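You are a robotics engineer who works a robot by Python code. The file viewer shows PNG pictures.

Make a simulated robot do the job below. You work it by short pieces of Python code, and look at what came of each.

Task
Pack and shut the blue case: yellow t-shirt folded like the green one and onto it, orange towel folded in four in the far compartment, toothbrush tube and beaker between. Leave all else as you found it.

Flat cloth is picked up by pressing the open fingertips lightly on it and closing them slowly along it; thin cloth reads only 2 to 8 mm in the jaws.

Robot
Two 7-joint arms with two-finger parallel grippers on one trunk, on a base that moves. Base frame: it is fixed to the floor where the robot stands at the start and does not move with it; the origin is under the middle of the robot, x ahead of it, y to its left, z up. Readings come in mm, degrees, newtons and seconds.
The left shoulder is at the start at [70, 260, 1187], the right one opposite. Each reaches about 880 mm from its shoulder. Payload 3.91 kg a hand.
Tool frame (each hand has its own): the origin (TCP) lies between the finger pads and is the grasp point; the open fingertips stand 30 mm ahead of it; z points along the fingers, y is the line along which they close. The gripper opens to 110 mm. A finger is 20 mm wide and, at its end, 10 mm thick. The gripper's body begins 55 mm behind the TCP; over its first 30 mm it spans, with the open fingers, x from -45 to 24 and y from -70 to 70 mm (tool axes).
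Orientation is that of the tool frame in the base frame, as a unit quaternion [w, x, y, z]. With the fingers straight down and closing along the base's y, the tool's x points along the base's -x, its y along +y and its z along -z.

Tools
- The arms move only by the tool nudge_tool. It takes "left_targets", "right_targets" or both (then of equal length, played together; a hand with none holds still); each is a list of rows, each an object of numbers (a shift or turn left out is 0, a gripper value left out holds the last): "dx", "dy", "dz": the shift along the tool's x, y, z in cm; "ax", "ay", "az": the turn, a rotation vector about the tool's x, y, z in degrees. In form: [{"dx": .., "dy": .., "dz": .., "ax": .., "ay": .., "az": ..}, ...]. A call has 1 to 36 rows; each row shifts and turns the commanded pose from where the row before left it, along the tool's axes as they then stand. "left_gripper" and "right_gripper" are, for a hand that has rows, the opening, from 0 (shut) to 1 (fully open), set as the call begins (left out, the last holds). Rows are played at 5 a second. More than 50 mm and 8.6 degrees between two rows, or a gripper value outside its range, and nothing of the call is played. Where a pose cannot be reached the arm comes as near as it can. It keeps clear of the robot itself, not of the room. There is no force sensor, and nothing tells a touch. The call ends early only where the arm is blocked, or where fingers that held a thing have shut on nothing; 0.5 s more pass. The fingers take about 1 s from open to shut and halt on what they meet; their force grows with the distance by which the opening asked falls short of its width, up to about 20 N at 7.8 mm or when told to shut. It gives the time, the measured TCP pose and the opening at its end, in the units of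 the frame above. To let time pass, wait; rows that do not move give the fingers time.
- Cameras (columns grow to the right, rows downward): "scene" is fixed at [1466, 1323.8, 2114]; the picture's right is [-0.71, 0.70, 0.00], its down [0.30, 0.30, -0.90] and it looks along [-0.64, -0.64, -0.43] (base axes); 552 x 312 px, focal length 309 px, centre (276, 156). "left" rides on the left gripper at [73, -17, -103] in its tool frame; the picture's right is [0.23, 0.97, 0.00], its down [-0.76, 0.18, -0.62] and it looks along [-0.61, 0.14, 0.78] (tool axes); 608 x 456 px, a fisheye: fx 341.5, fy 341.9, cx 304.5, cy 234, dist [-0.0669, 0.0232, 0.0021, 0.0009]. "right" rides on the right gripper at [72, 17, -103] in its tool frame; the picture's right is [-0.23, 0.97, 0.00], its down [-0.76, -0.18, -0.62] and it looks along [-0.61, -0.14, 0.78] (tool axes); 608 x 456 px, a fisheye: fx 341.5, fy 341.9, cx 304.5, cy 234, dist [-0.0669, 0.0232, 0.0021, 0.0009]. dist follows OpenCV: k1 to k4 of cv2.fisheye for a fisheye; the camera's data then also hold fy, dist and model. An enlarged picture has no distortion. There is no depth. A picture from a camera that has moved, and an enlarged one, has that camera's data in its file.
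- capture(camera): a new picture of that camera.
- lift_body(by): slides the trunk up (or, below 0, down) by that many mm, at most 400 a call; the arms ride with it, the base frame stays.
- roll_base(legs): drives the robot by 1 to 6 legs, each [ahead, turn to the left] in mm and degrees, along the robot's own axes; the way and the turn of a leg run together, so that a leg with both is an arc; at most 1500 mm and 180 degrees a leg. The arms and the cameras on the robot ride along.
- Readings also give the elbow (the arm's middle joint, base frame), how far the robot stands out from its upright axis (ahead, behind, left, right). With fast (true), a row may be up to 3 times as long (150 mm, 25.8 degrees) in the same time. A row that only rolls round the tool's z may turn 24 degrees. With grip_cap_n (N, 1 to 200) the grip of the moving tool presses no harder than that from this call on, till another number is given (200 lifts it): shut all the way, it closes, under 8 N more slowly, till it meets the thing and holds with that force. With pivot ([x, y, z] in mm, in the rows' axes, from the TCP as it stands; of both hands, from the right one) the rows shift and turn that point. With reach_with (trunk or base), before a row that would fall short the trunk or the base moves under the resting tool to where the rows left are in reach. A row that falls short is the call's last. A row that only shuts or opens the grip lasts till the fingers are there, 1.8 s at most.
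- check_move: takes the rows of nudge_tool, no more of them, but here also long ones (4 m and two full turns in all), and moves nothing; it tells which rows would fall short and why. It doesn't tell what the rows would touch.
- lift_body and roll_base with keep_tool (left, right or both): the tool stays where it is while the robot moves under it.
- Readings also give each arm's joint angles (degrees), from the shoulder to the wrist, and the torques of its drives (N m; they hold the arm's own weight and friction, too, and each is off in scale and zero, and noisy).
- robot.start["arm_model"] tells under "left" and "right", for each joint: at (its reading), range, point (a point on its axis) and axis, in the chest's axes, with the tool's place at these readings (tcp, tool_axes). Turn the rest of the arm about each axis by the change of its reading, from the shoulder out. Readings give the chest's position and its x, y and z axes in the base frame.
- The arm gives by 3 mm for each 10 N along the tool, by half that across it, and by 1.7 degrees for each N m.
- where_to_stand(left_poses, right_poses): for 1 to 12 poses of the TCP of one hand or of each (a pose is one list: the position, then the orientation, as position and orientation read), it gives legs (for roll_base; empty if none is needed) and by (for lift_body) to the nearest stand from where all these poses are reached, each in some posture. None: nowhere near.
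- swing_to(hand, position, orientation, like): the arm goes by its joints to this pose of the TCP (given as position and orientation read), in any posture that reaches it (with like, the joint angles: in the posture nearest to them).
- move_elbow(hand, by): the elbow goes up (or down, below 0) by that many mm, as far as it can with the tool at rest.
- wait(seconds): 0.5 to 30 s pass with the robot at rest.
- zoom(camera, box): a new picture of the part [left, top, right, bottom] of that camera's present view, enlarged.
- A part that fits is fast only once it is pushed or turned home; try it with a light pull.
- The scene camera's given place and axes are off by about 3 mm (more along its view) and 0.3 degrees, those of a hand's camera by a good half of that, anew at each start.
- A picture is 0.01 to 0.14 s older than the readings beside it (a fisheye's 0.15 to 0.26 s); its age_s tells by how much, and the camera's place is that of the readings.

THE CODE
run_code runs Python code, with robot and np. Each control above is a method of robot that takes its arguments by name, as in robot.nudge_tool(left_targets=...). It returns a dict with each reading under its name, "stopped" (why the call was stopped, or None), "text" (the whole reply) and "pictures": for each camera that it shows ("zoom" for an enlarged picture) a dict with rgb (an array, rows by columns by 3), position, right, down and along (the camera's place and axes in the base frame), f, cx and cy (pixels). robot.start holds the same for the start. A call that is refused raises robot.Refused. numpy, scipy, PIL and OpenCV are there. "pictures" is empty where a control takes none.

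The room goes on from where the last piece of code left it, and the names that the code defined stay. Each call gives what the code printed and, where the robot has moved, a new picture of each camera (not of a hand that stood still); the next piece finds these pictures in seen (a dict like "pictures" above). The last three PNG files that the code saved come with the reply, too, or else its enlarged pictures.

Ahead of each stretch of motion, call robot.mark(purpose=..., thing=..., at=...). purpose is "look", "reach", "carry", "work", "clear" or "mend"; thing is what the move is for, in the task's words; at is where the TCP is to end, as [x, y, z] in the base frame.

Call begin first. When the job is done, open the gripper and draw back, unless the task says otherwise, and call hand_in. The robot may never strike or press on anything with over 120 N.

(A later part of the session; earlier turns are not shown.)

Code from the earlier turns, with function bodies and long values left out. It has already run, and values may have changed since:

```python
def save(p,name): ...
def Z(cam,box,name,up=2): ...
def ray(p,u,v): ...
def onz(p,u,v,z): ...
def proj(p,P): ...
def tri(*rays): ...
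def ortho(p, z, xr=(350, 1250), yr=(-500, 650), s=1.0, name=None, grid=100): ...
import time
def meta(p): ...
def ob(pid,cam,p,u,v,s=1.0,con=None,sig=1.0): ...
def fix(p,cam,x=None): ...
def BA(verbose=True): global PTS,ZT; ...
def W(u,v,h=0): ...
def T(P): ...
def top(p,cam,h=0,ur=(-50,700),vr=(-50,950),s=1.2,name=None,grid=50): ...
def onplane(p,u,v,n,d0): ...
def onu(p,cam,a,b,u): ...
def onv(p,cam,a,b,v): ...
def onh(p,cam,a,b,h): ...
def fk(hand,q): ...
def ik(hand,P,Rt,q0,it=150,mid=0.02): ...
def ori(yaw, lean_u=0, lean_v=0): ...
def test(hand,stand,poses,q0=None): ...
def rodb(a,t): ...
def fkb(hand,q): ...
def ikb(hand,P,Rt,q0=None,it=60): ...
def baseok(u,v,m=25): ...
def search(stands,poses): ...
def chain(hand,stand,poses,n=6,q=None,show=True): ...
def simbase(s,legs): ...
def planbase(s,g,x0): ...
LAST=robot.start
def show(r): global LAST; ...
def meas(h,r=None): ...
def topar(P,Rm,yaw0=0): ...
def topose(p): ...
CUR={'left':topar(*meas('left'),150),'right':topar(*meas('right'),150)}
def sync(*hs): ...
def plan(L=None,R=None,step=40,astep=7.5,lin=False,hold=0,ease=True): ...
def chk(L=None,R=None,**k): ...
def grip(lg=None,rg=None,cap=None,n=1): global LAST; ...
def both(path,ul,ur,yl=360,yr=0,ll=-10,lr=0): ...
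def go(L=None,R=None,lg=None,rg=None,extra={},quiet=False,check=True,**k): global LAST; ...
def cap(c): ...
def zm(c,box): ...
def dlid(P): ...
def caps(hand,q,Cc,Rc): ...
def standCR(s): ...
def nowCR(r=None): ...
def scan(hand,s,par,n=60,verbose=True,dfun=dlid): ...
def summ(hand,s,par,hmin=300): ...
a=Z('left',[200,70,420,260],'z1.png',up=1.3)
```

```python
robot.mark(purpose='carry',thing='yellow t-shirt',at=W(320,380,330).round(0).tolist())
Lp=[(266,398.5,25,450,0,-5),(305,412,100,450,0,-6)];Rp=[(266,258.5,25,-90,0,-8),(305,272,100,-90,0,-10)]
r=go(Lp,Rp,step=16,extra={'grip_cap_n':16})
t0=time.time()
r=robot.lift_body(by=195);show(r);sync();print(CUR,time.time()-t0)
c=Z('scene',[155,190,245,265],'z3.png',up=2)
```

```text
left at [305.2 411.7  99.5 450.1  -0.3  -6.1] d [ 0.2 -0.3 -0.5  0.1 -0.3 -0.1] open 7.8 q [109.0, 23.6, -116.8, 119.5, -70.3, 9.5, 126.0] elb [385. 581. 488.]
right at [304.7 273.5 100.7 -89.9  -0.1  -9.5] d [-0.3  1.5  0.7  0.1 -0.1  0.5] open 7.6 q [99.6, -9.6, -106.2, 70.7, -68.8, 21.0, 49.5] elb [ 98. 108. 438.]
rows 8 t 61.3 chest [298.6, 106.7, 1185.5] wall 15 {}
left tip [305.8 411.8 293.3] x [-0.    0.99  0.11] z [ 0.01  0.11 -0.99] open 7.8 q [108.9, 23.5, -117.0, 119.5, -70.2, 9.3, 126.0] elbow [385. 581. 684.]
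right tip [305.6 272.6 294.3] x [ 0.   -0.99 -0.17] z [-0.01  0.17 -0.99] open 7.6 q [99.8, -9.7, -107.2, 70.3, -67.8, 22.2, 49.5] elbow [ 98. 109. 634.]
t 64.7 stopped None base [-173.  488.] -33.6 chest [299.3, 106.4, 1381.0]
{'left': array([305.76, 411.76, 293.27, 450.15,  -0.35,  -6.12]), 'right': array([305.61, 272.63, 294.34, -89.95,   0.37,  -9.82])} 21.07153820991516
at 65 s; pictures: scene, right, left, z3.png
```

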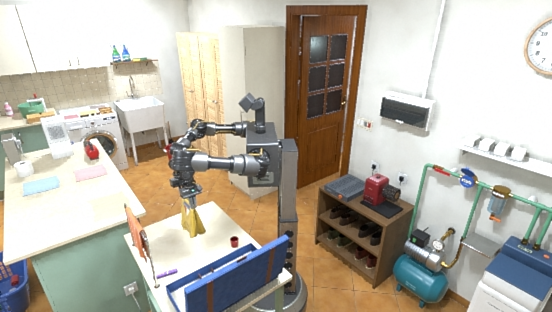

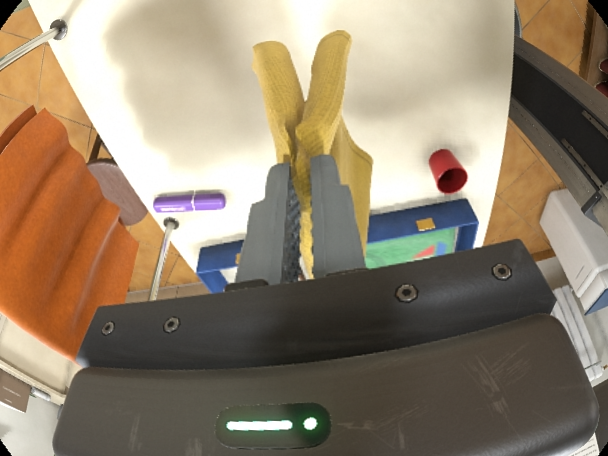

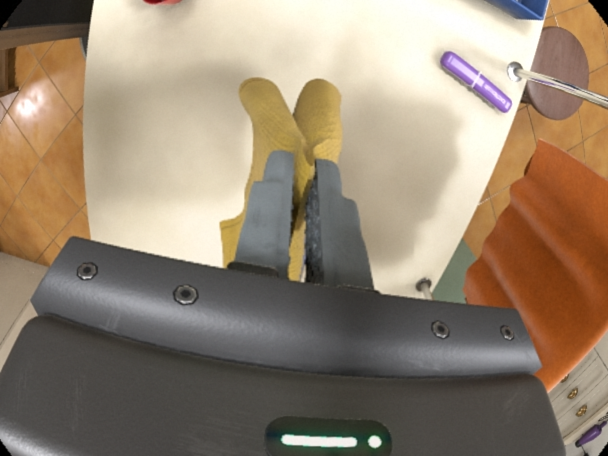

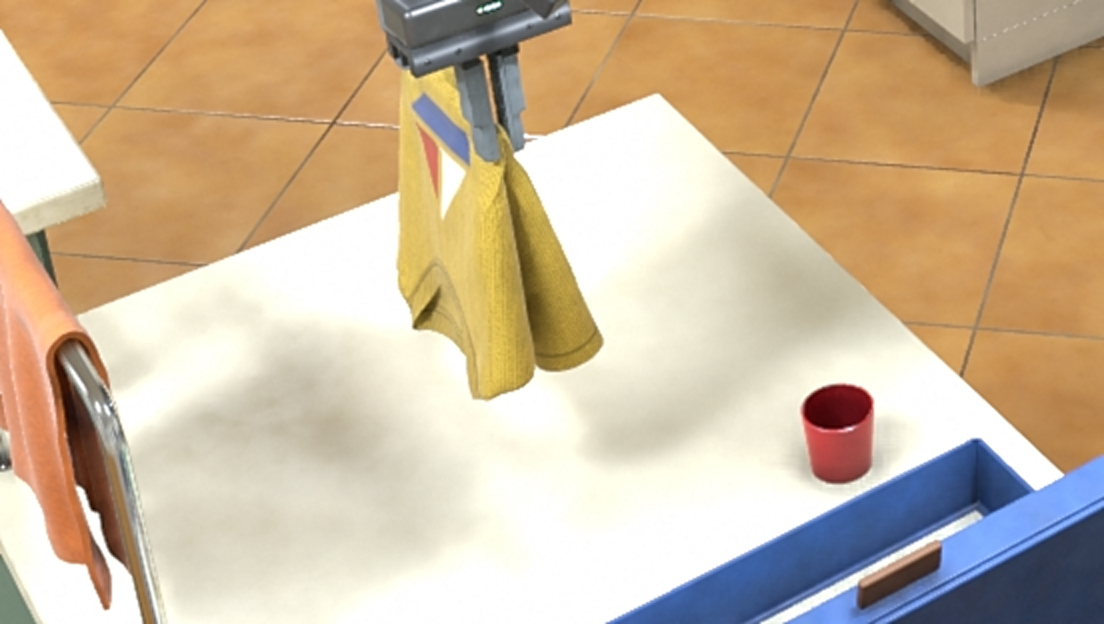

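```python
S3=dict(seen)
TL=Z('left',[440,110,608,400],'z1.png',up=2)
TR=Z('right',[0,80,160,380],'z2.png',up=2)
TS=Z('scene',[112,195,172,285],'z3.png',up=3)
```

```text
at 65 s; pictures: z1.png, z2.png, z3.png
```

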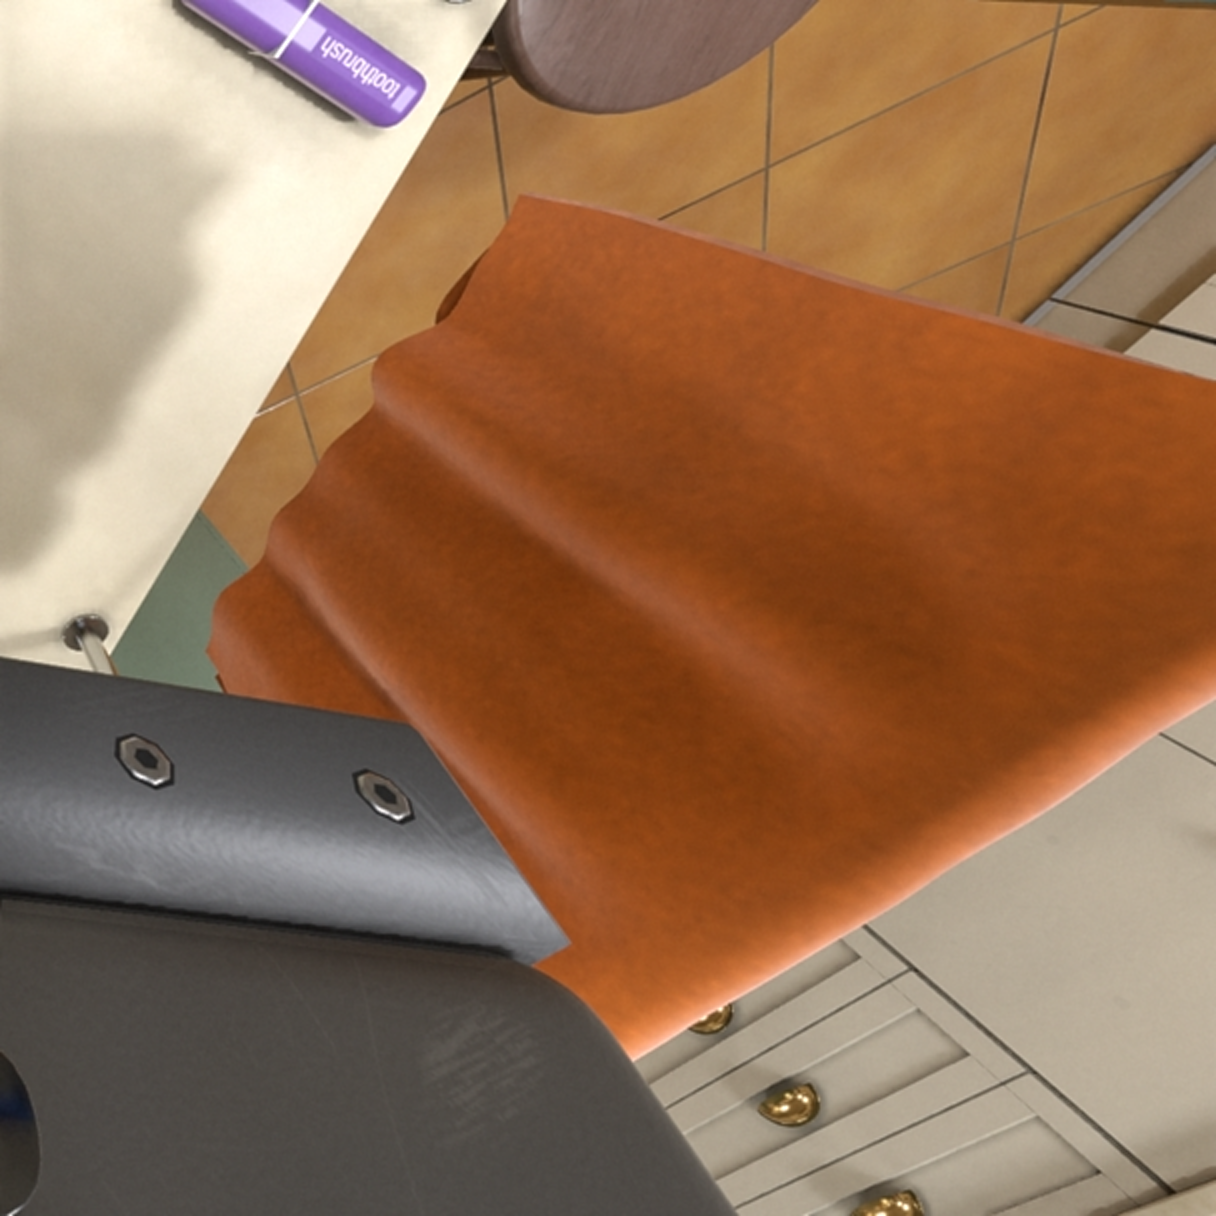

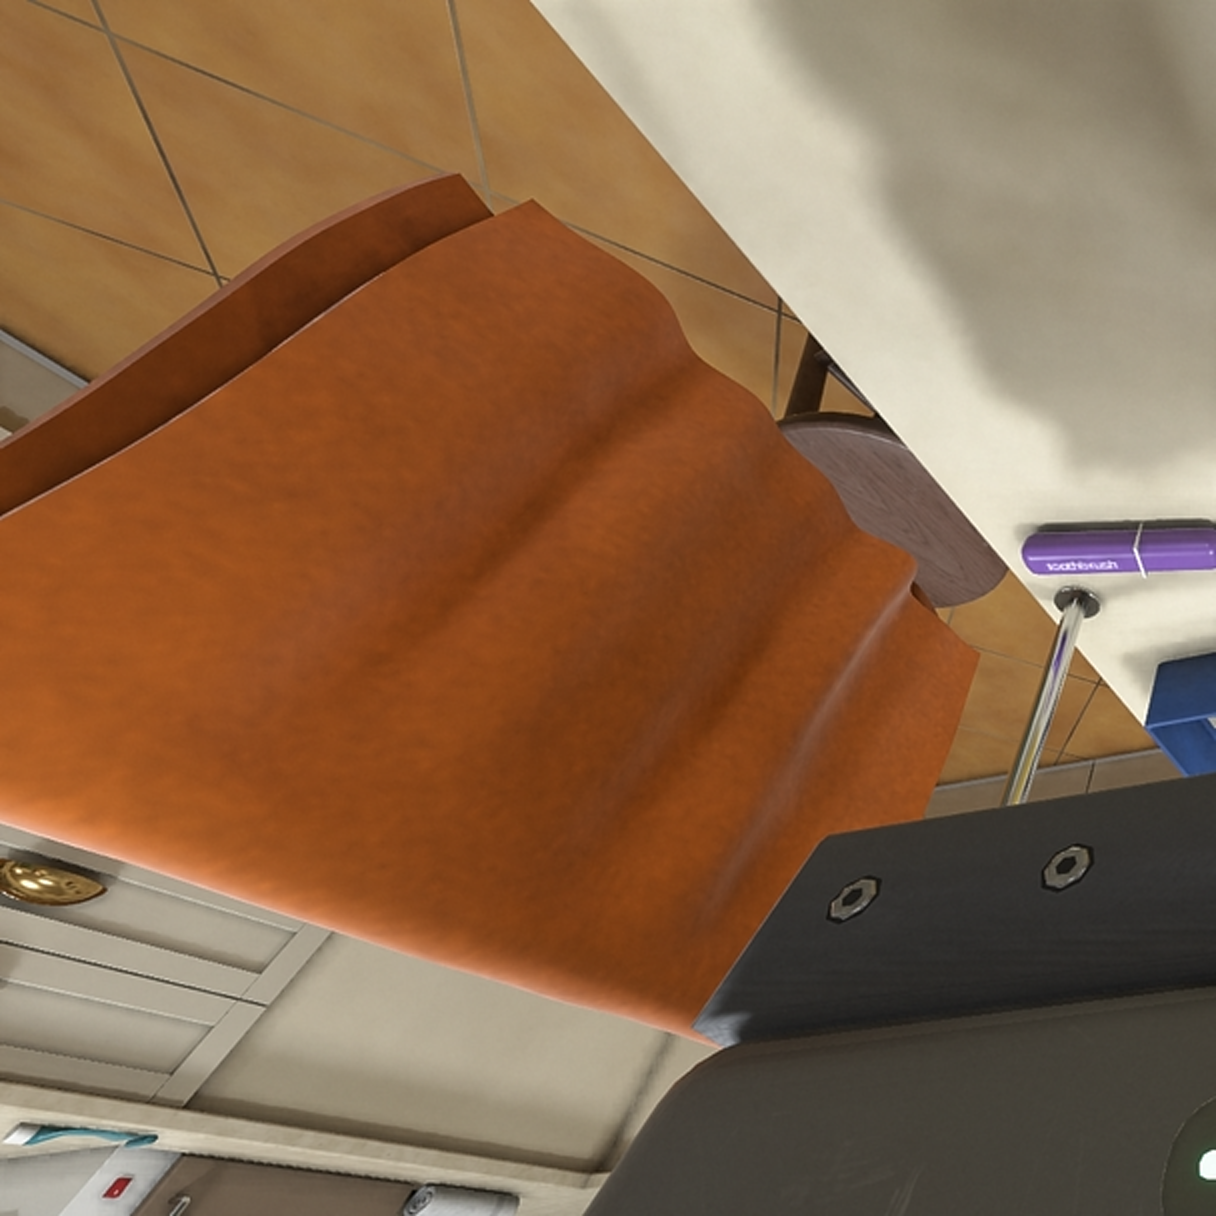

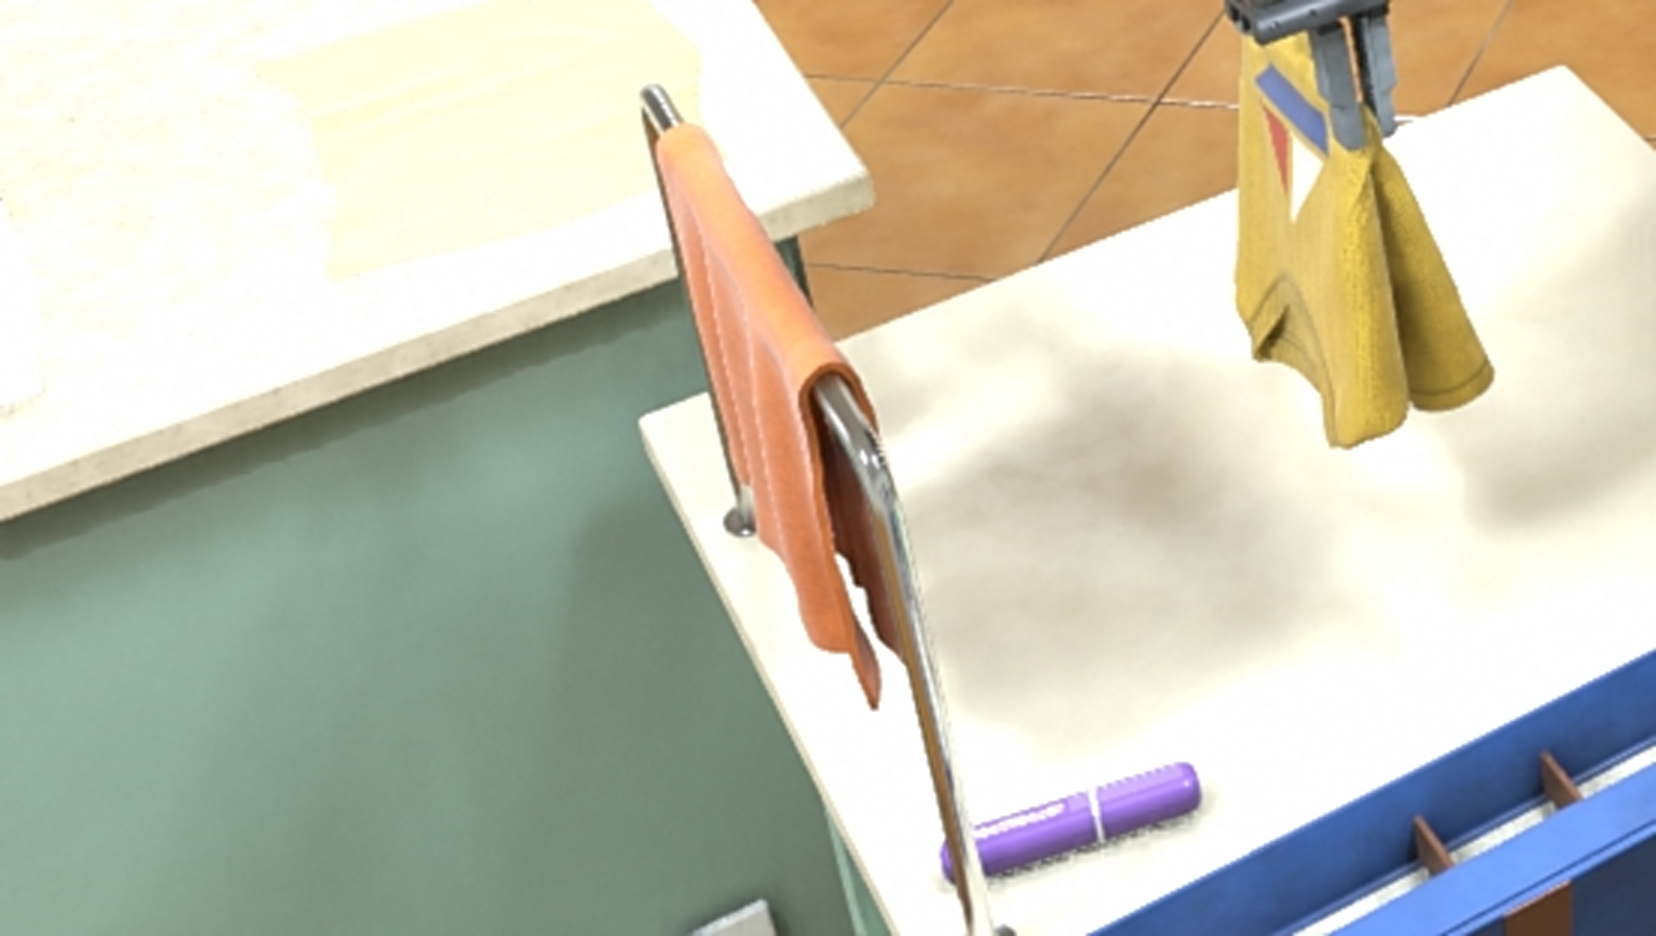

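```python
def tr(*obs):
    P,e=tri(*[ray(fix(p,c),(u+.5)/s-.5,(v+.5)/s-.5) for c,p,u,v,s in obs]); return T(P).round(1),e
print('near L corner',tr(('left',TL,521,195,2),('right',TR,979,653,2)))
print('near R corner',tr(('left',TL,207,650,2),('right',TR,532,199,2)))
print('far R corner',tr(('left',TL,215,677,2),('right',TR,458,173,2)))
robot.mark(purpose='carry',thing='yellow t-shirt',at=W(400,750,280).round(0).tolist())
Lp=[(312,487,296,450,0,-7)];Rp=[(312,347,296,-90,0,-11)]
r=go(Lp,Rp,step=18)
t0=time.time()
r=robot.roll_base(legs=[[0,45]],keep_tool='both');show(r);sync();print(CUR,time.time()-t0,{a:b for a,b in r.items() if a not in robot.start})
```

```text
near L corner (array([588.6, 461.3, 115.1]), [0.3, 0.3])
near R corner (array([598.5, 219.8, 104.7]), [0.2, 0.2])
far R corner (array([607.6, 207.1, 110.4]), [0.3, 0.3])
left at [312.3 487.1 296.4 450.1   0.2  -6.9] d [0.3 0.1 0.4 0.1 0.2 0.1] open 7.8 q [110.7, 34.3, -118.8, 128.9, -72.2, 7.1, 124.0] elb [396. 652. 682.]
right at [311.5 348.1 296.7 -89.7  -0.2 -11.2] d [-0.5  1.1  0.7  0.3 -0.2 -0.2] open 7.6 q [99.0, -17.4, -104.5, 66.8, -68.0, 21.2, 54.0] elb [112. 158. 628.]
rows 6 t 67.1 chest [299.0, 106.8, 1381.0] wall 9 {}
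left tip [312.2 487.9 297. ] x [-0.    0.99  0.12] z [-0.01  0.12 -0.99] open 7.8 q [107.8, -22.9, -116.1, 73.5, -69.6, 24.6, 84.4] elbow [198. 652. 672.]
right tip [311.5 348.3 297.2] x [ 0.   -0.98 -0.19] z [ 0.    0.19 -0.98] open 7.6 q [98.4, 45.1, -100.6, 124.8, -72.0, 1.8, 91.0] elbow [279.  62. 618.]
t 74.6 stopped None base [-173.  487.] 11.6 chest [299.0, 106.6, 1381.4]
{'left': array([312.2 , 487.92, 297.01, 450.15,   0.43,  -6.8 ]), 'right': array([311.53, 348.31, 297.23, -89.87,  -0.21, -10.83])} 43.65443277359009 {}
at 75 s; pictures: scene, right, left
```

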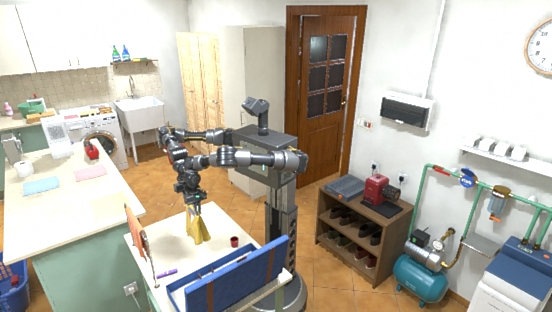

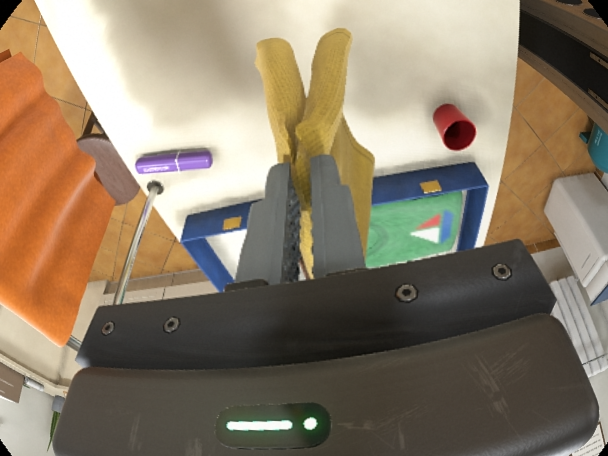

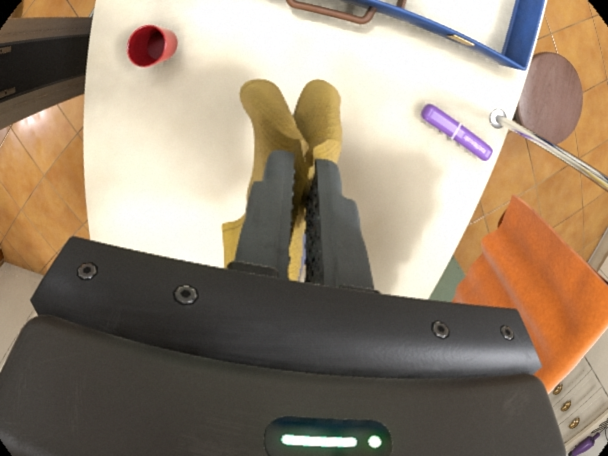

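```python
S4=dict(seen)
TL2=zm('left',[540,260,608,400]);TR2=zm('right',[20,280,130,380])
def clr():
    Cc,Rc=nowCR()
    for h in('left','right'):
        c=caps(h,LAST[h+'_joint angles'],Cc,Rc);d=dlid(c[:,:3])-c[:,3];print(h,'lid clearance %.0f'%d.min(),'at part',d.argmin()//8)
Lp=[(350,660,297,450,-2,-10),(385,805,290,450,-5,-15),(388,818,270,450,-6,-16)]
Rp=[(350,520,297,-90,-2,-14),(385,665,290,-90,-5,-18),(388,678,270,-90,-6,-19)]
r=go(Lp,Rp,step=22);clr()
save(TL2,'z1.png');save(TR2,'z2.png')
c=Z('scene',[165,215,295,312],'z3.png',up=2)
```

```text
left at [386.9 817.8 270.6 450.3  -5.9 -15.9] d [-1.1 -0.2  0.6  0.3  0.1  0.1] open 7.8 q [106.4, 9.5, -129.8, 83.8, -66.2, 7.0, 60.9] elb [197. 867. 668.]
right at [387.4 677.8 269.9 -90.2  -6.  -19. ] d [-0.6 -0.2 -0.1 -0.2 -0.   0. ] open 7.6 q [91.2, -0.3, -99.6, 74.8, -61.7, -1.4, 87.4] elb [313. 354. 584.]
rows 17 t 79.2 chest [298.6, 106.8, 1381.6] wall 25 {}
left lid clearance 98 at part 5
right lid clearance 243 at part 6
at 80 s; pictures: scene, right, left, z1.png, z2.png, z3.png
```

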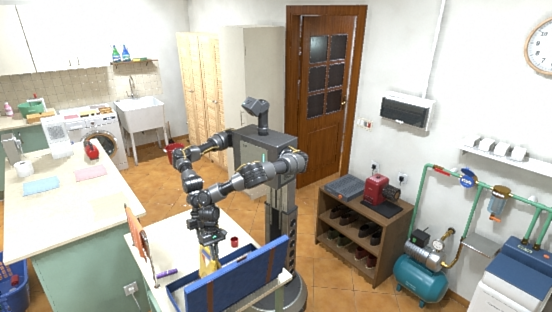

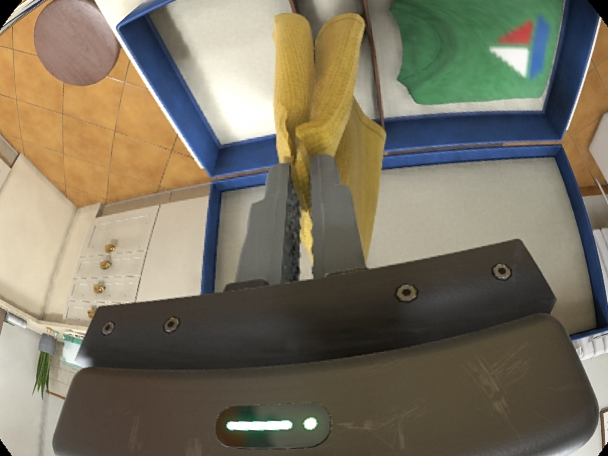

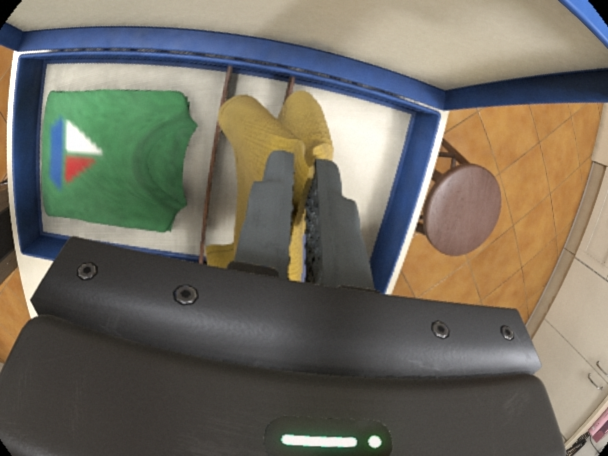

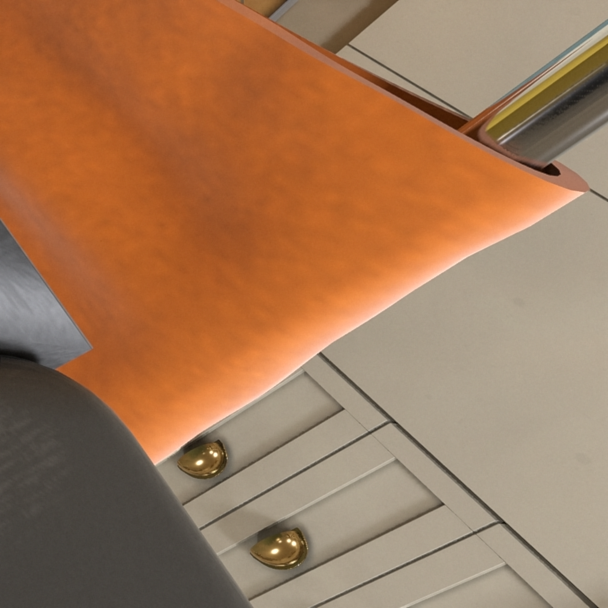

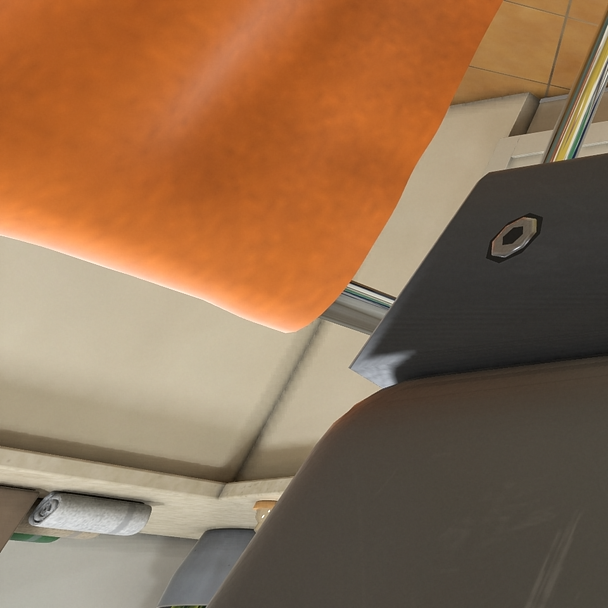

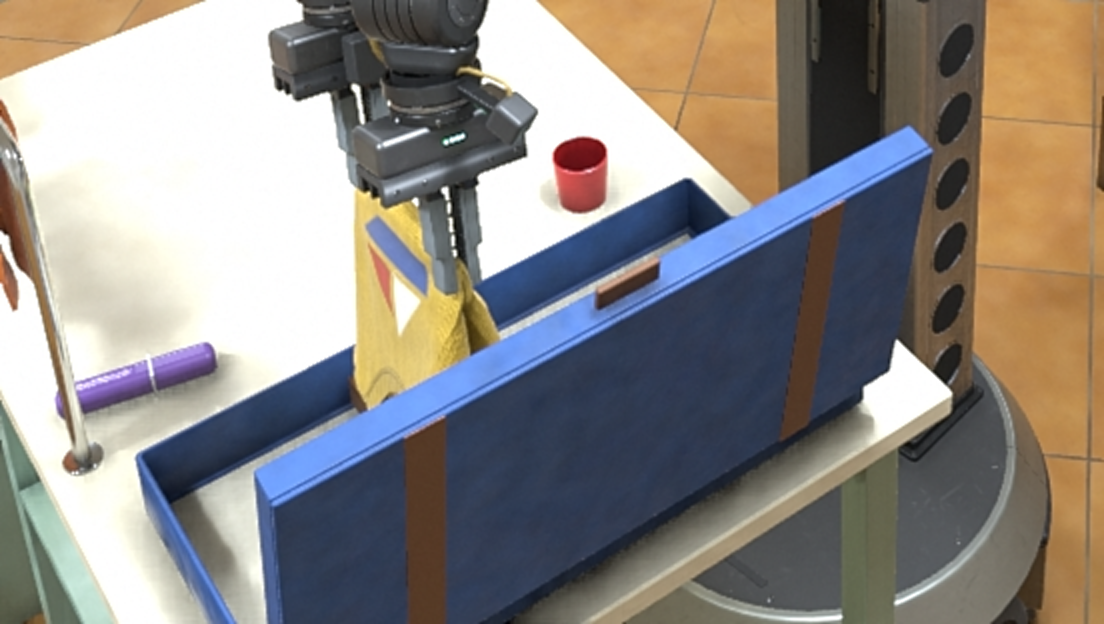

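```python
pl=cap('left');pr=cap('right')
print('hem L',onh(pl,'left',222,108,78),'collar side L',onh(pl,'left',305,92,78),'hem R',onh(pr,'right',360,16,78),onh(pr,'right',290,14,78))
def two(path,vl=818,vr=678):
    return [(u,vl,h,450,lu,lv) for u,h,lu,lv in path],[(u,vr,h,-90,lu,lv-3) for u,h,lu,lv in path]
robot.mark(purpose='carry',thing='yellow t-shirt',at=W(100,748,75).round(0).tolist())
P1=[(387,234,-6,-16),(370,217,-7,-16),(335,202,-8,-17),(290,174,-10,-18),(215,116,-12,-19)]
P2=[(160,76,-14,-20),(125,56,-15,-20),(104,48,-15,-20)]
c=chk(*two(P1+P2),step=16)
```

```text
hem L [335.52 828.88  78.  ] collar side L [412.27 859.05  78.  ] hem R [344.55 681.59  78.  ] [404.38 667.71  78.  ]
rows 25 every row is in reach
at 80 s; pictures: scene
```

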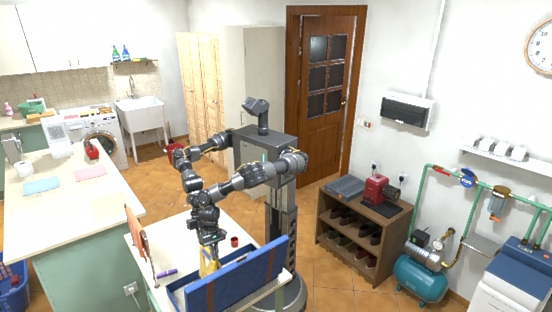

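```python
P1=[(397,240,-6,-16),(385,220,-7,-16),(345,204,-8,-17),(295,176,-10,-18),(215,116,-12,-19)]
r=go(*two(P1,813,673),step=15);clr()
c=Z('scene',[165,215,295,312],'z3.png',up=2)
```

```text
left at [214.7 812.6 116.6 450.1 -11.9 -19.1] d [-0.3 -0.4  0.6  0.1  0.1 -0.1] open 7.8 q [87.4, 12.7, -134.5, 113.9, -68.9, -31.8, 92.4] elb [198. 892. 544.]
right at [215.3 673.  115.6 -89.9 -11.7 -22. ] d [ 0.3  0.  -0.4  0.1  0.3 -0. ] open 7.3 q [72.4, -3.8, -110.9, 97.4, -53.0, -38.1, 103.2] elb [285. 371. 460.]
rows 19 t 84.0 chest [298.9, 106.9, 1383.5] wall 32 {}
left lid clearance 46 at part 5
right lid clearance 223 at part 6
at 84 s; pictures: scene, right, left, z3.png
```

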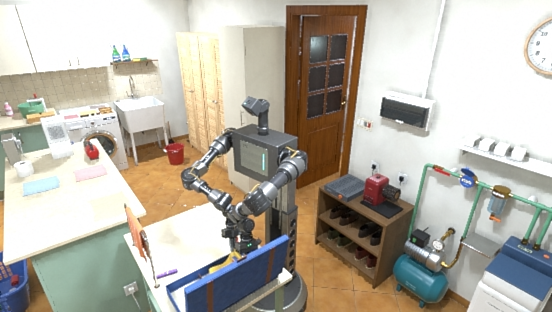

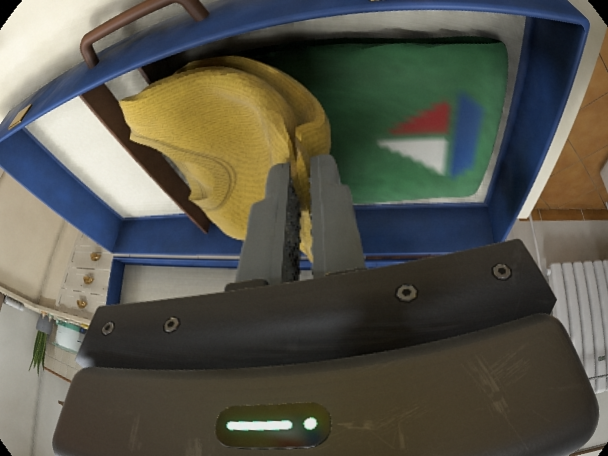

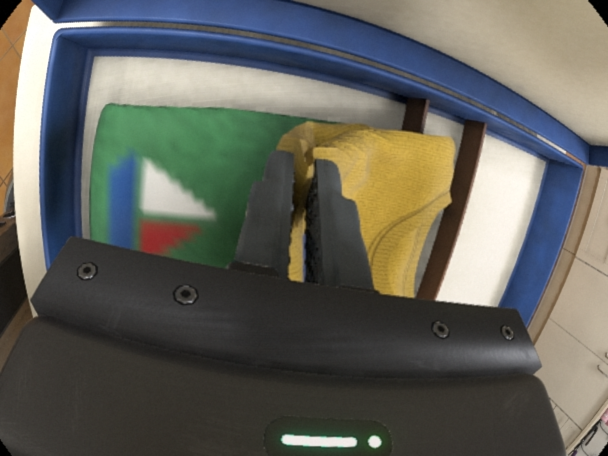

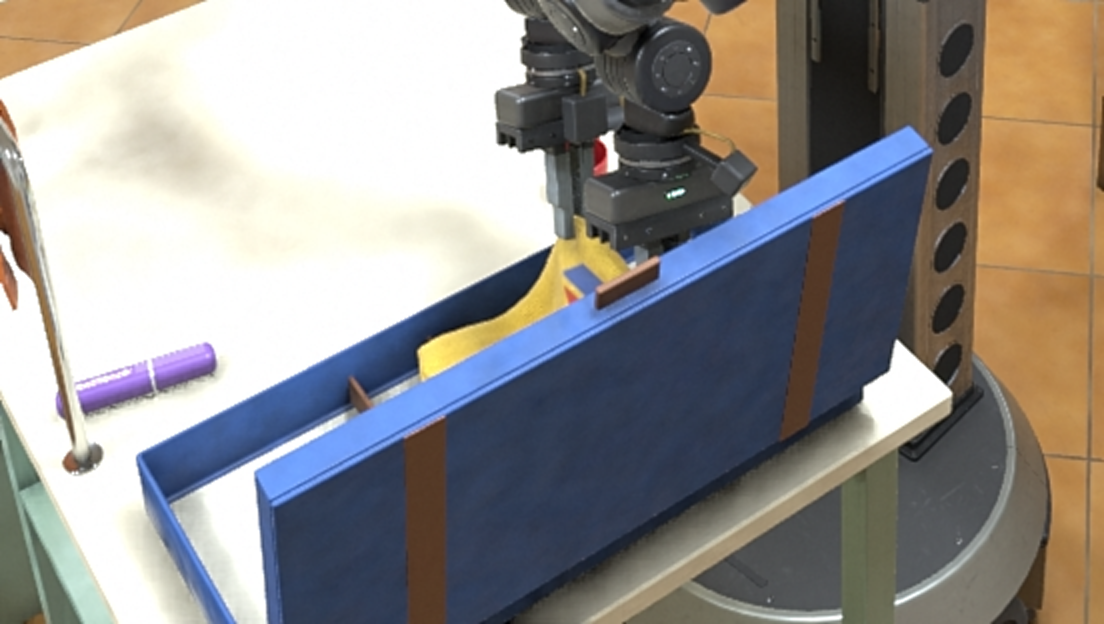

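```python
P2=[(160,78,-14,-20),(128,58,-15,-20),(108,50,-15,-20)]
r=go(*two(P2,815,675),step=13);clr()
top(cap('left'),'left',40,ur=(30,400),vr=(600,900),s=2.5,name='o1.png',grid=20)
top(cap('right'),'right',40,ur=(30,400),vr=(600,900),s=2.5,name='o2.png',grid=20);
```

```text
left at [108.  814.3  50.1 450.1 -14.8 -20.1] d [-0.  -0.7  0.1  0.1  0.2 -0.1] open 7.8 q [73.0, 6.4, -144.8, 120.1, -77.1, -50.3, 117.2] elb [187. 851. 446.]
right at [107.9 675.   49.3 -89.8 -14.8 -23.1] d [-0.1  0.  -0.7  0.2  0.2 -0.1] open 7.3 q [57.8, -10.5, -116.2, 96.9, -53.3, -56.9, 106.0] elb [226. 402. 374.]
rows 11 t 87.1 chest [299.0, 106.8, 1381.2] wall 24 {}
left lid clearance 35 at part 5
right lid clearance 210 at part 6
at 87 s; pictures: scene, right, left, o1.png, o2.png
```

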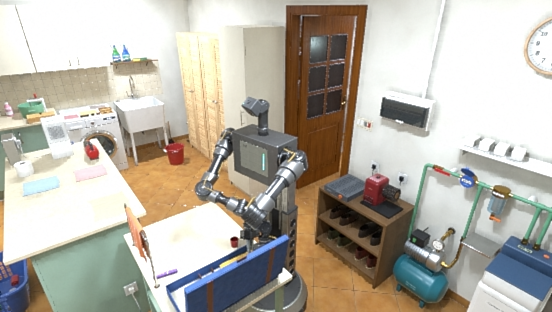

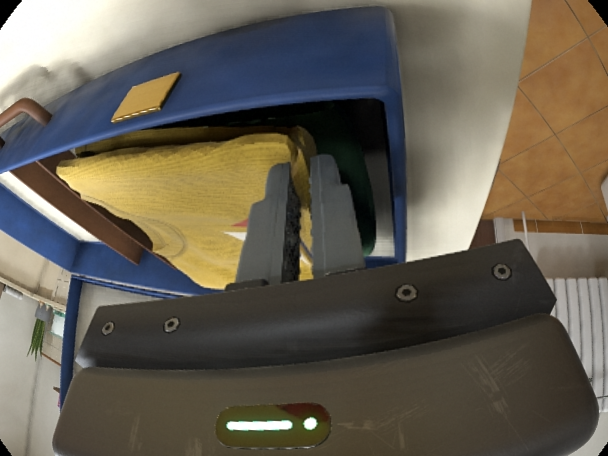

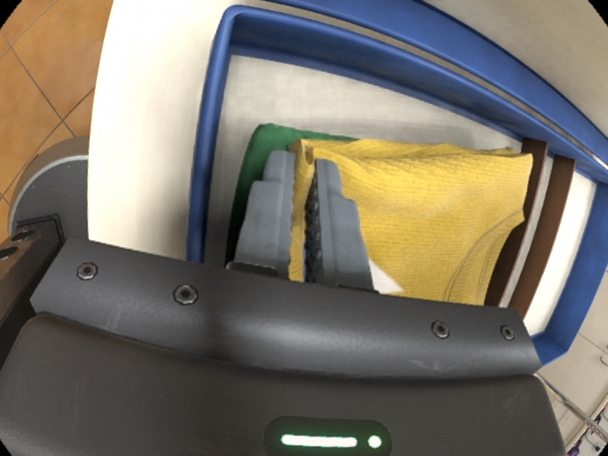

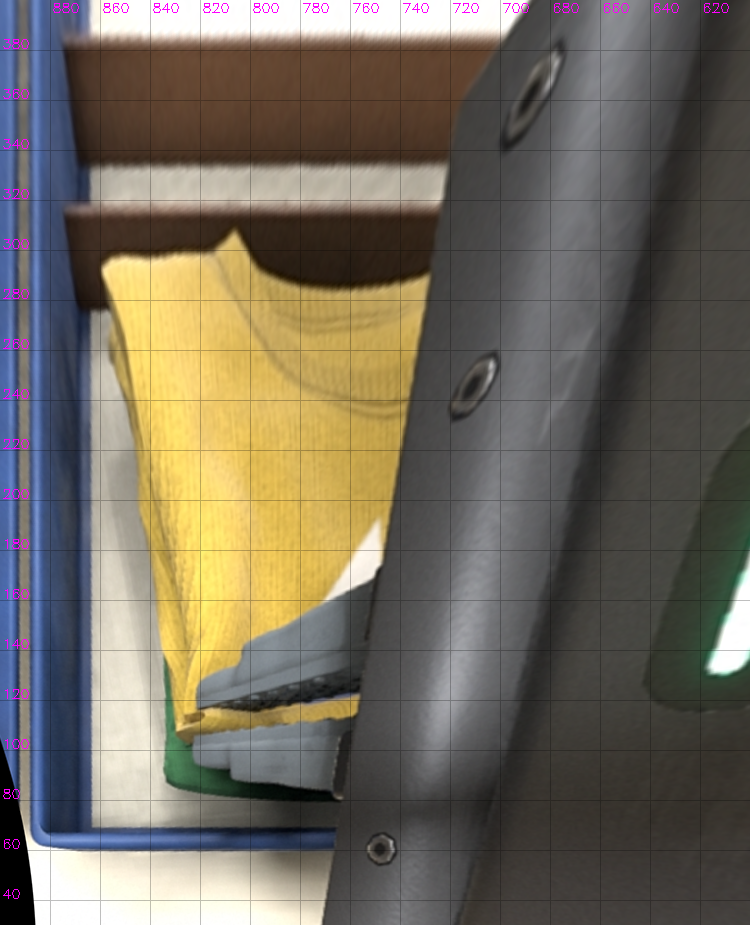

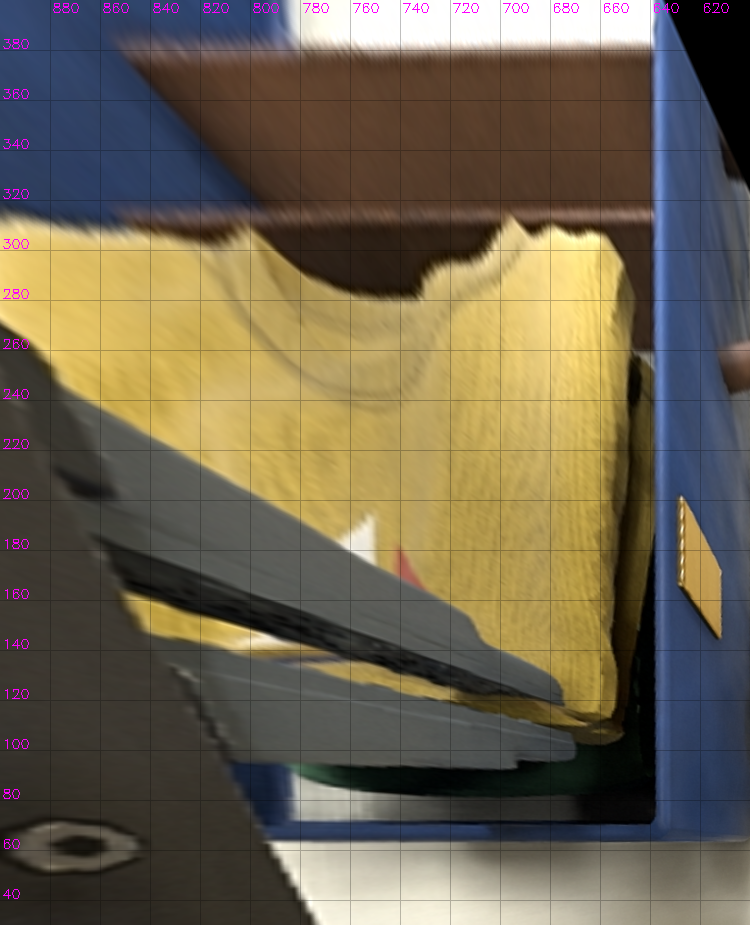

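```python
r=go(*two([(106,45,-15,-20)],815,675),step=6,quiet=True)
robot.mark(purpose='clear',thing='yellow t-shirt',at=W(190,700,290).round(0).tolist())
r=go(*two([(107,47,-15,-20),(107,52,-15,-20)],815,675),lg=28,rg=28,step=2.5,quiet=True)
Lp=[(104,810,80,450,-15,-20),(130,790,160,450,-11,-17),(200,765,270,450,-4,-8)]
Rp=[(104,670,80,-90,-15,-23),(130,640,160,-90,-11,-19),(200,590,280,-90,-4,-10)]
r=go(Lp,Rp,step=26);clr()
a=Z('left',[170,20,450,230],'z1.png',up=2)
top(a,'left',40,ur=(30,400),vr=(600,900),s=2.5,name='o1.png',grid=20)
b=Z('right',[200,60,440,260],'z2.png',up=2)
```

```text
NOT MOVED: left hand would fall short: row 2, 3 (row 2: the arm would meet the other arm; short by 17.0 mm and 0.0 degrees; another posture of the arm reaches the last pose; with reach_with the robot looks for a place from which the rows are in reach)
Traceback (most recent call last):
  File "code48", line 7, in <module>
    r=go(Lp,Rp,step=26);clr()
  File "code26", line 7, in go
    if 'every row is in reach' not in c['text']: print('NOT MOVED:',c['text']); raise SystemError('check')
                                                                                ^^^^^^^^^^^^^^^^^^^^^^^^^^
SystemError: check
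at 89 s; pictures: scene, right, left
```

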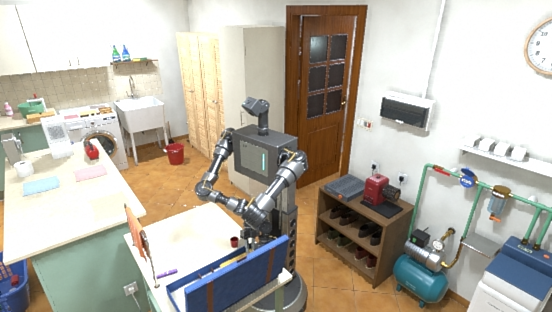

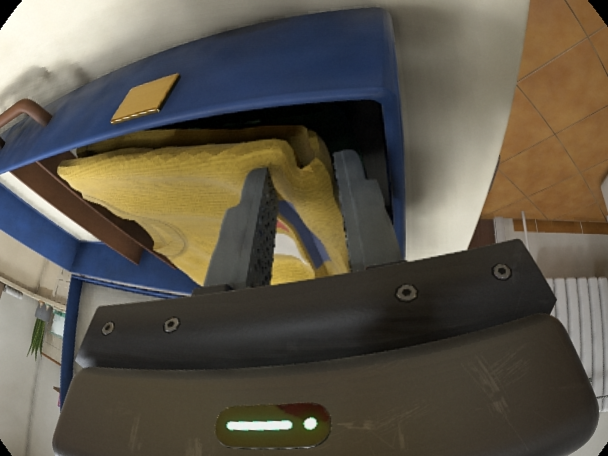

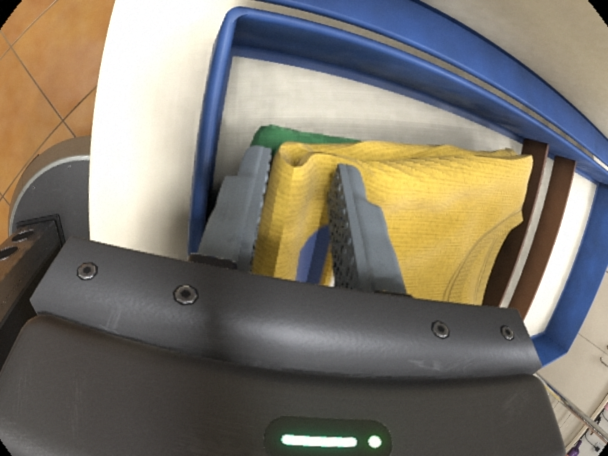

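```python
Lp=[(105,815,78,450,-15,-19),(130,803,150,450,-11,-15),(200,775,260,450,-4,-8)]
Rp=[(105,664,84,-90,-15,-24),(135,620,170,-90,-11,-20),(210,560,290,-90,-4,-10)]
r=go(Lp,Rp,step=26);clr()
a=Z('left',[170,20,450,230],'z1.png',up=2)
top(a,'left',40,ur=(30,400),vr=(600,900),s=2.5,name='o1.png',grid=20)
b=Z('right',[200,60,440,260],'z2.png',up=2)
```

```text
left at [199.5 775.2 260.4 450.1  -4.   -8. ] d [-0.5  0.2  0.4  0.1  0.   0. ] open 27.8 q [107.3, 20.9, -122.3, 129.0, -67.9, -6.6, 92.0] elb [167. 934. 672.]
right at [209.8 559.7 290.7 -90.   -3.9 -10.1] d [-0.2 -0.3  0.7 -0.   0.1 -0.1] open 28.4 q [101.2, 4.4, -103.0, 124.0, -68.6, -6.8, 130.1] elb [315. 322. 648.]
rows 13 t 91.9 chest [298.9, 107.0, 1381.0] wall 7 {}
left lid clearance 100 at part 5
right lid clearance 348 at part 6
at 92 s; pictures: scene, right, left, z1.png, o1.png, z2.png
```

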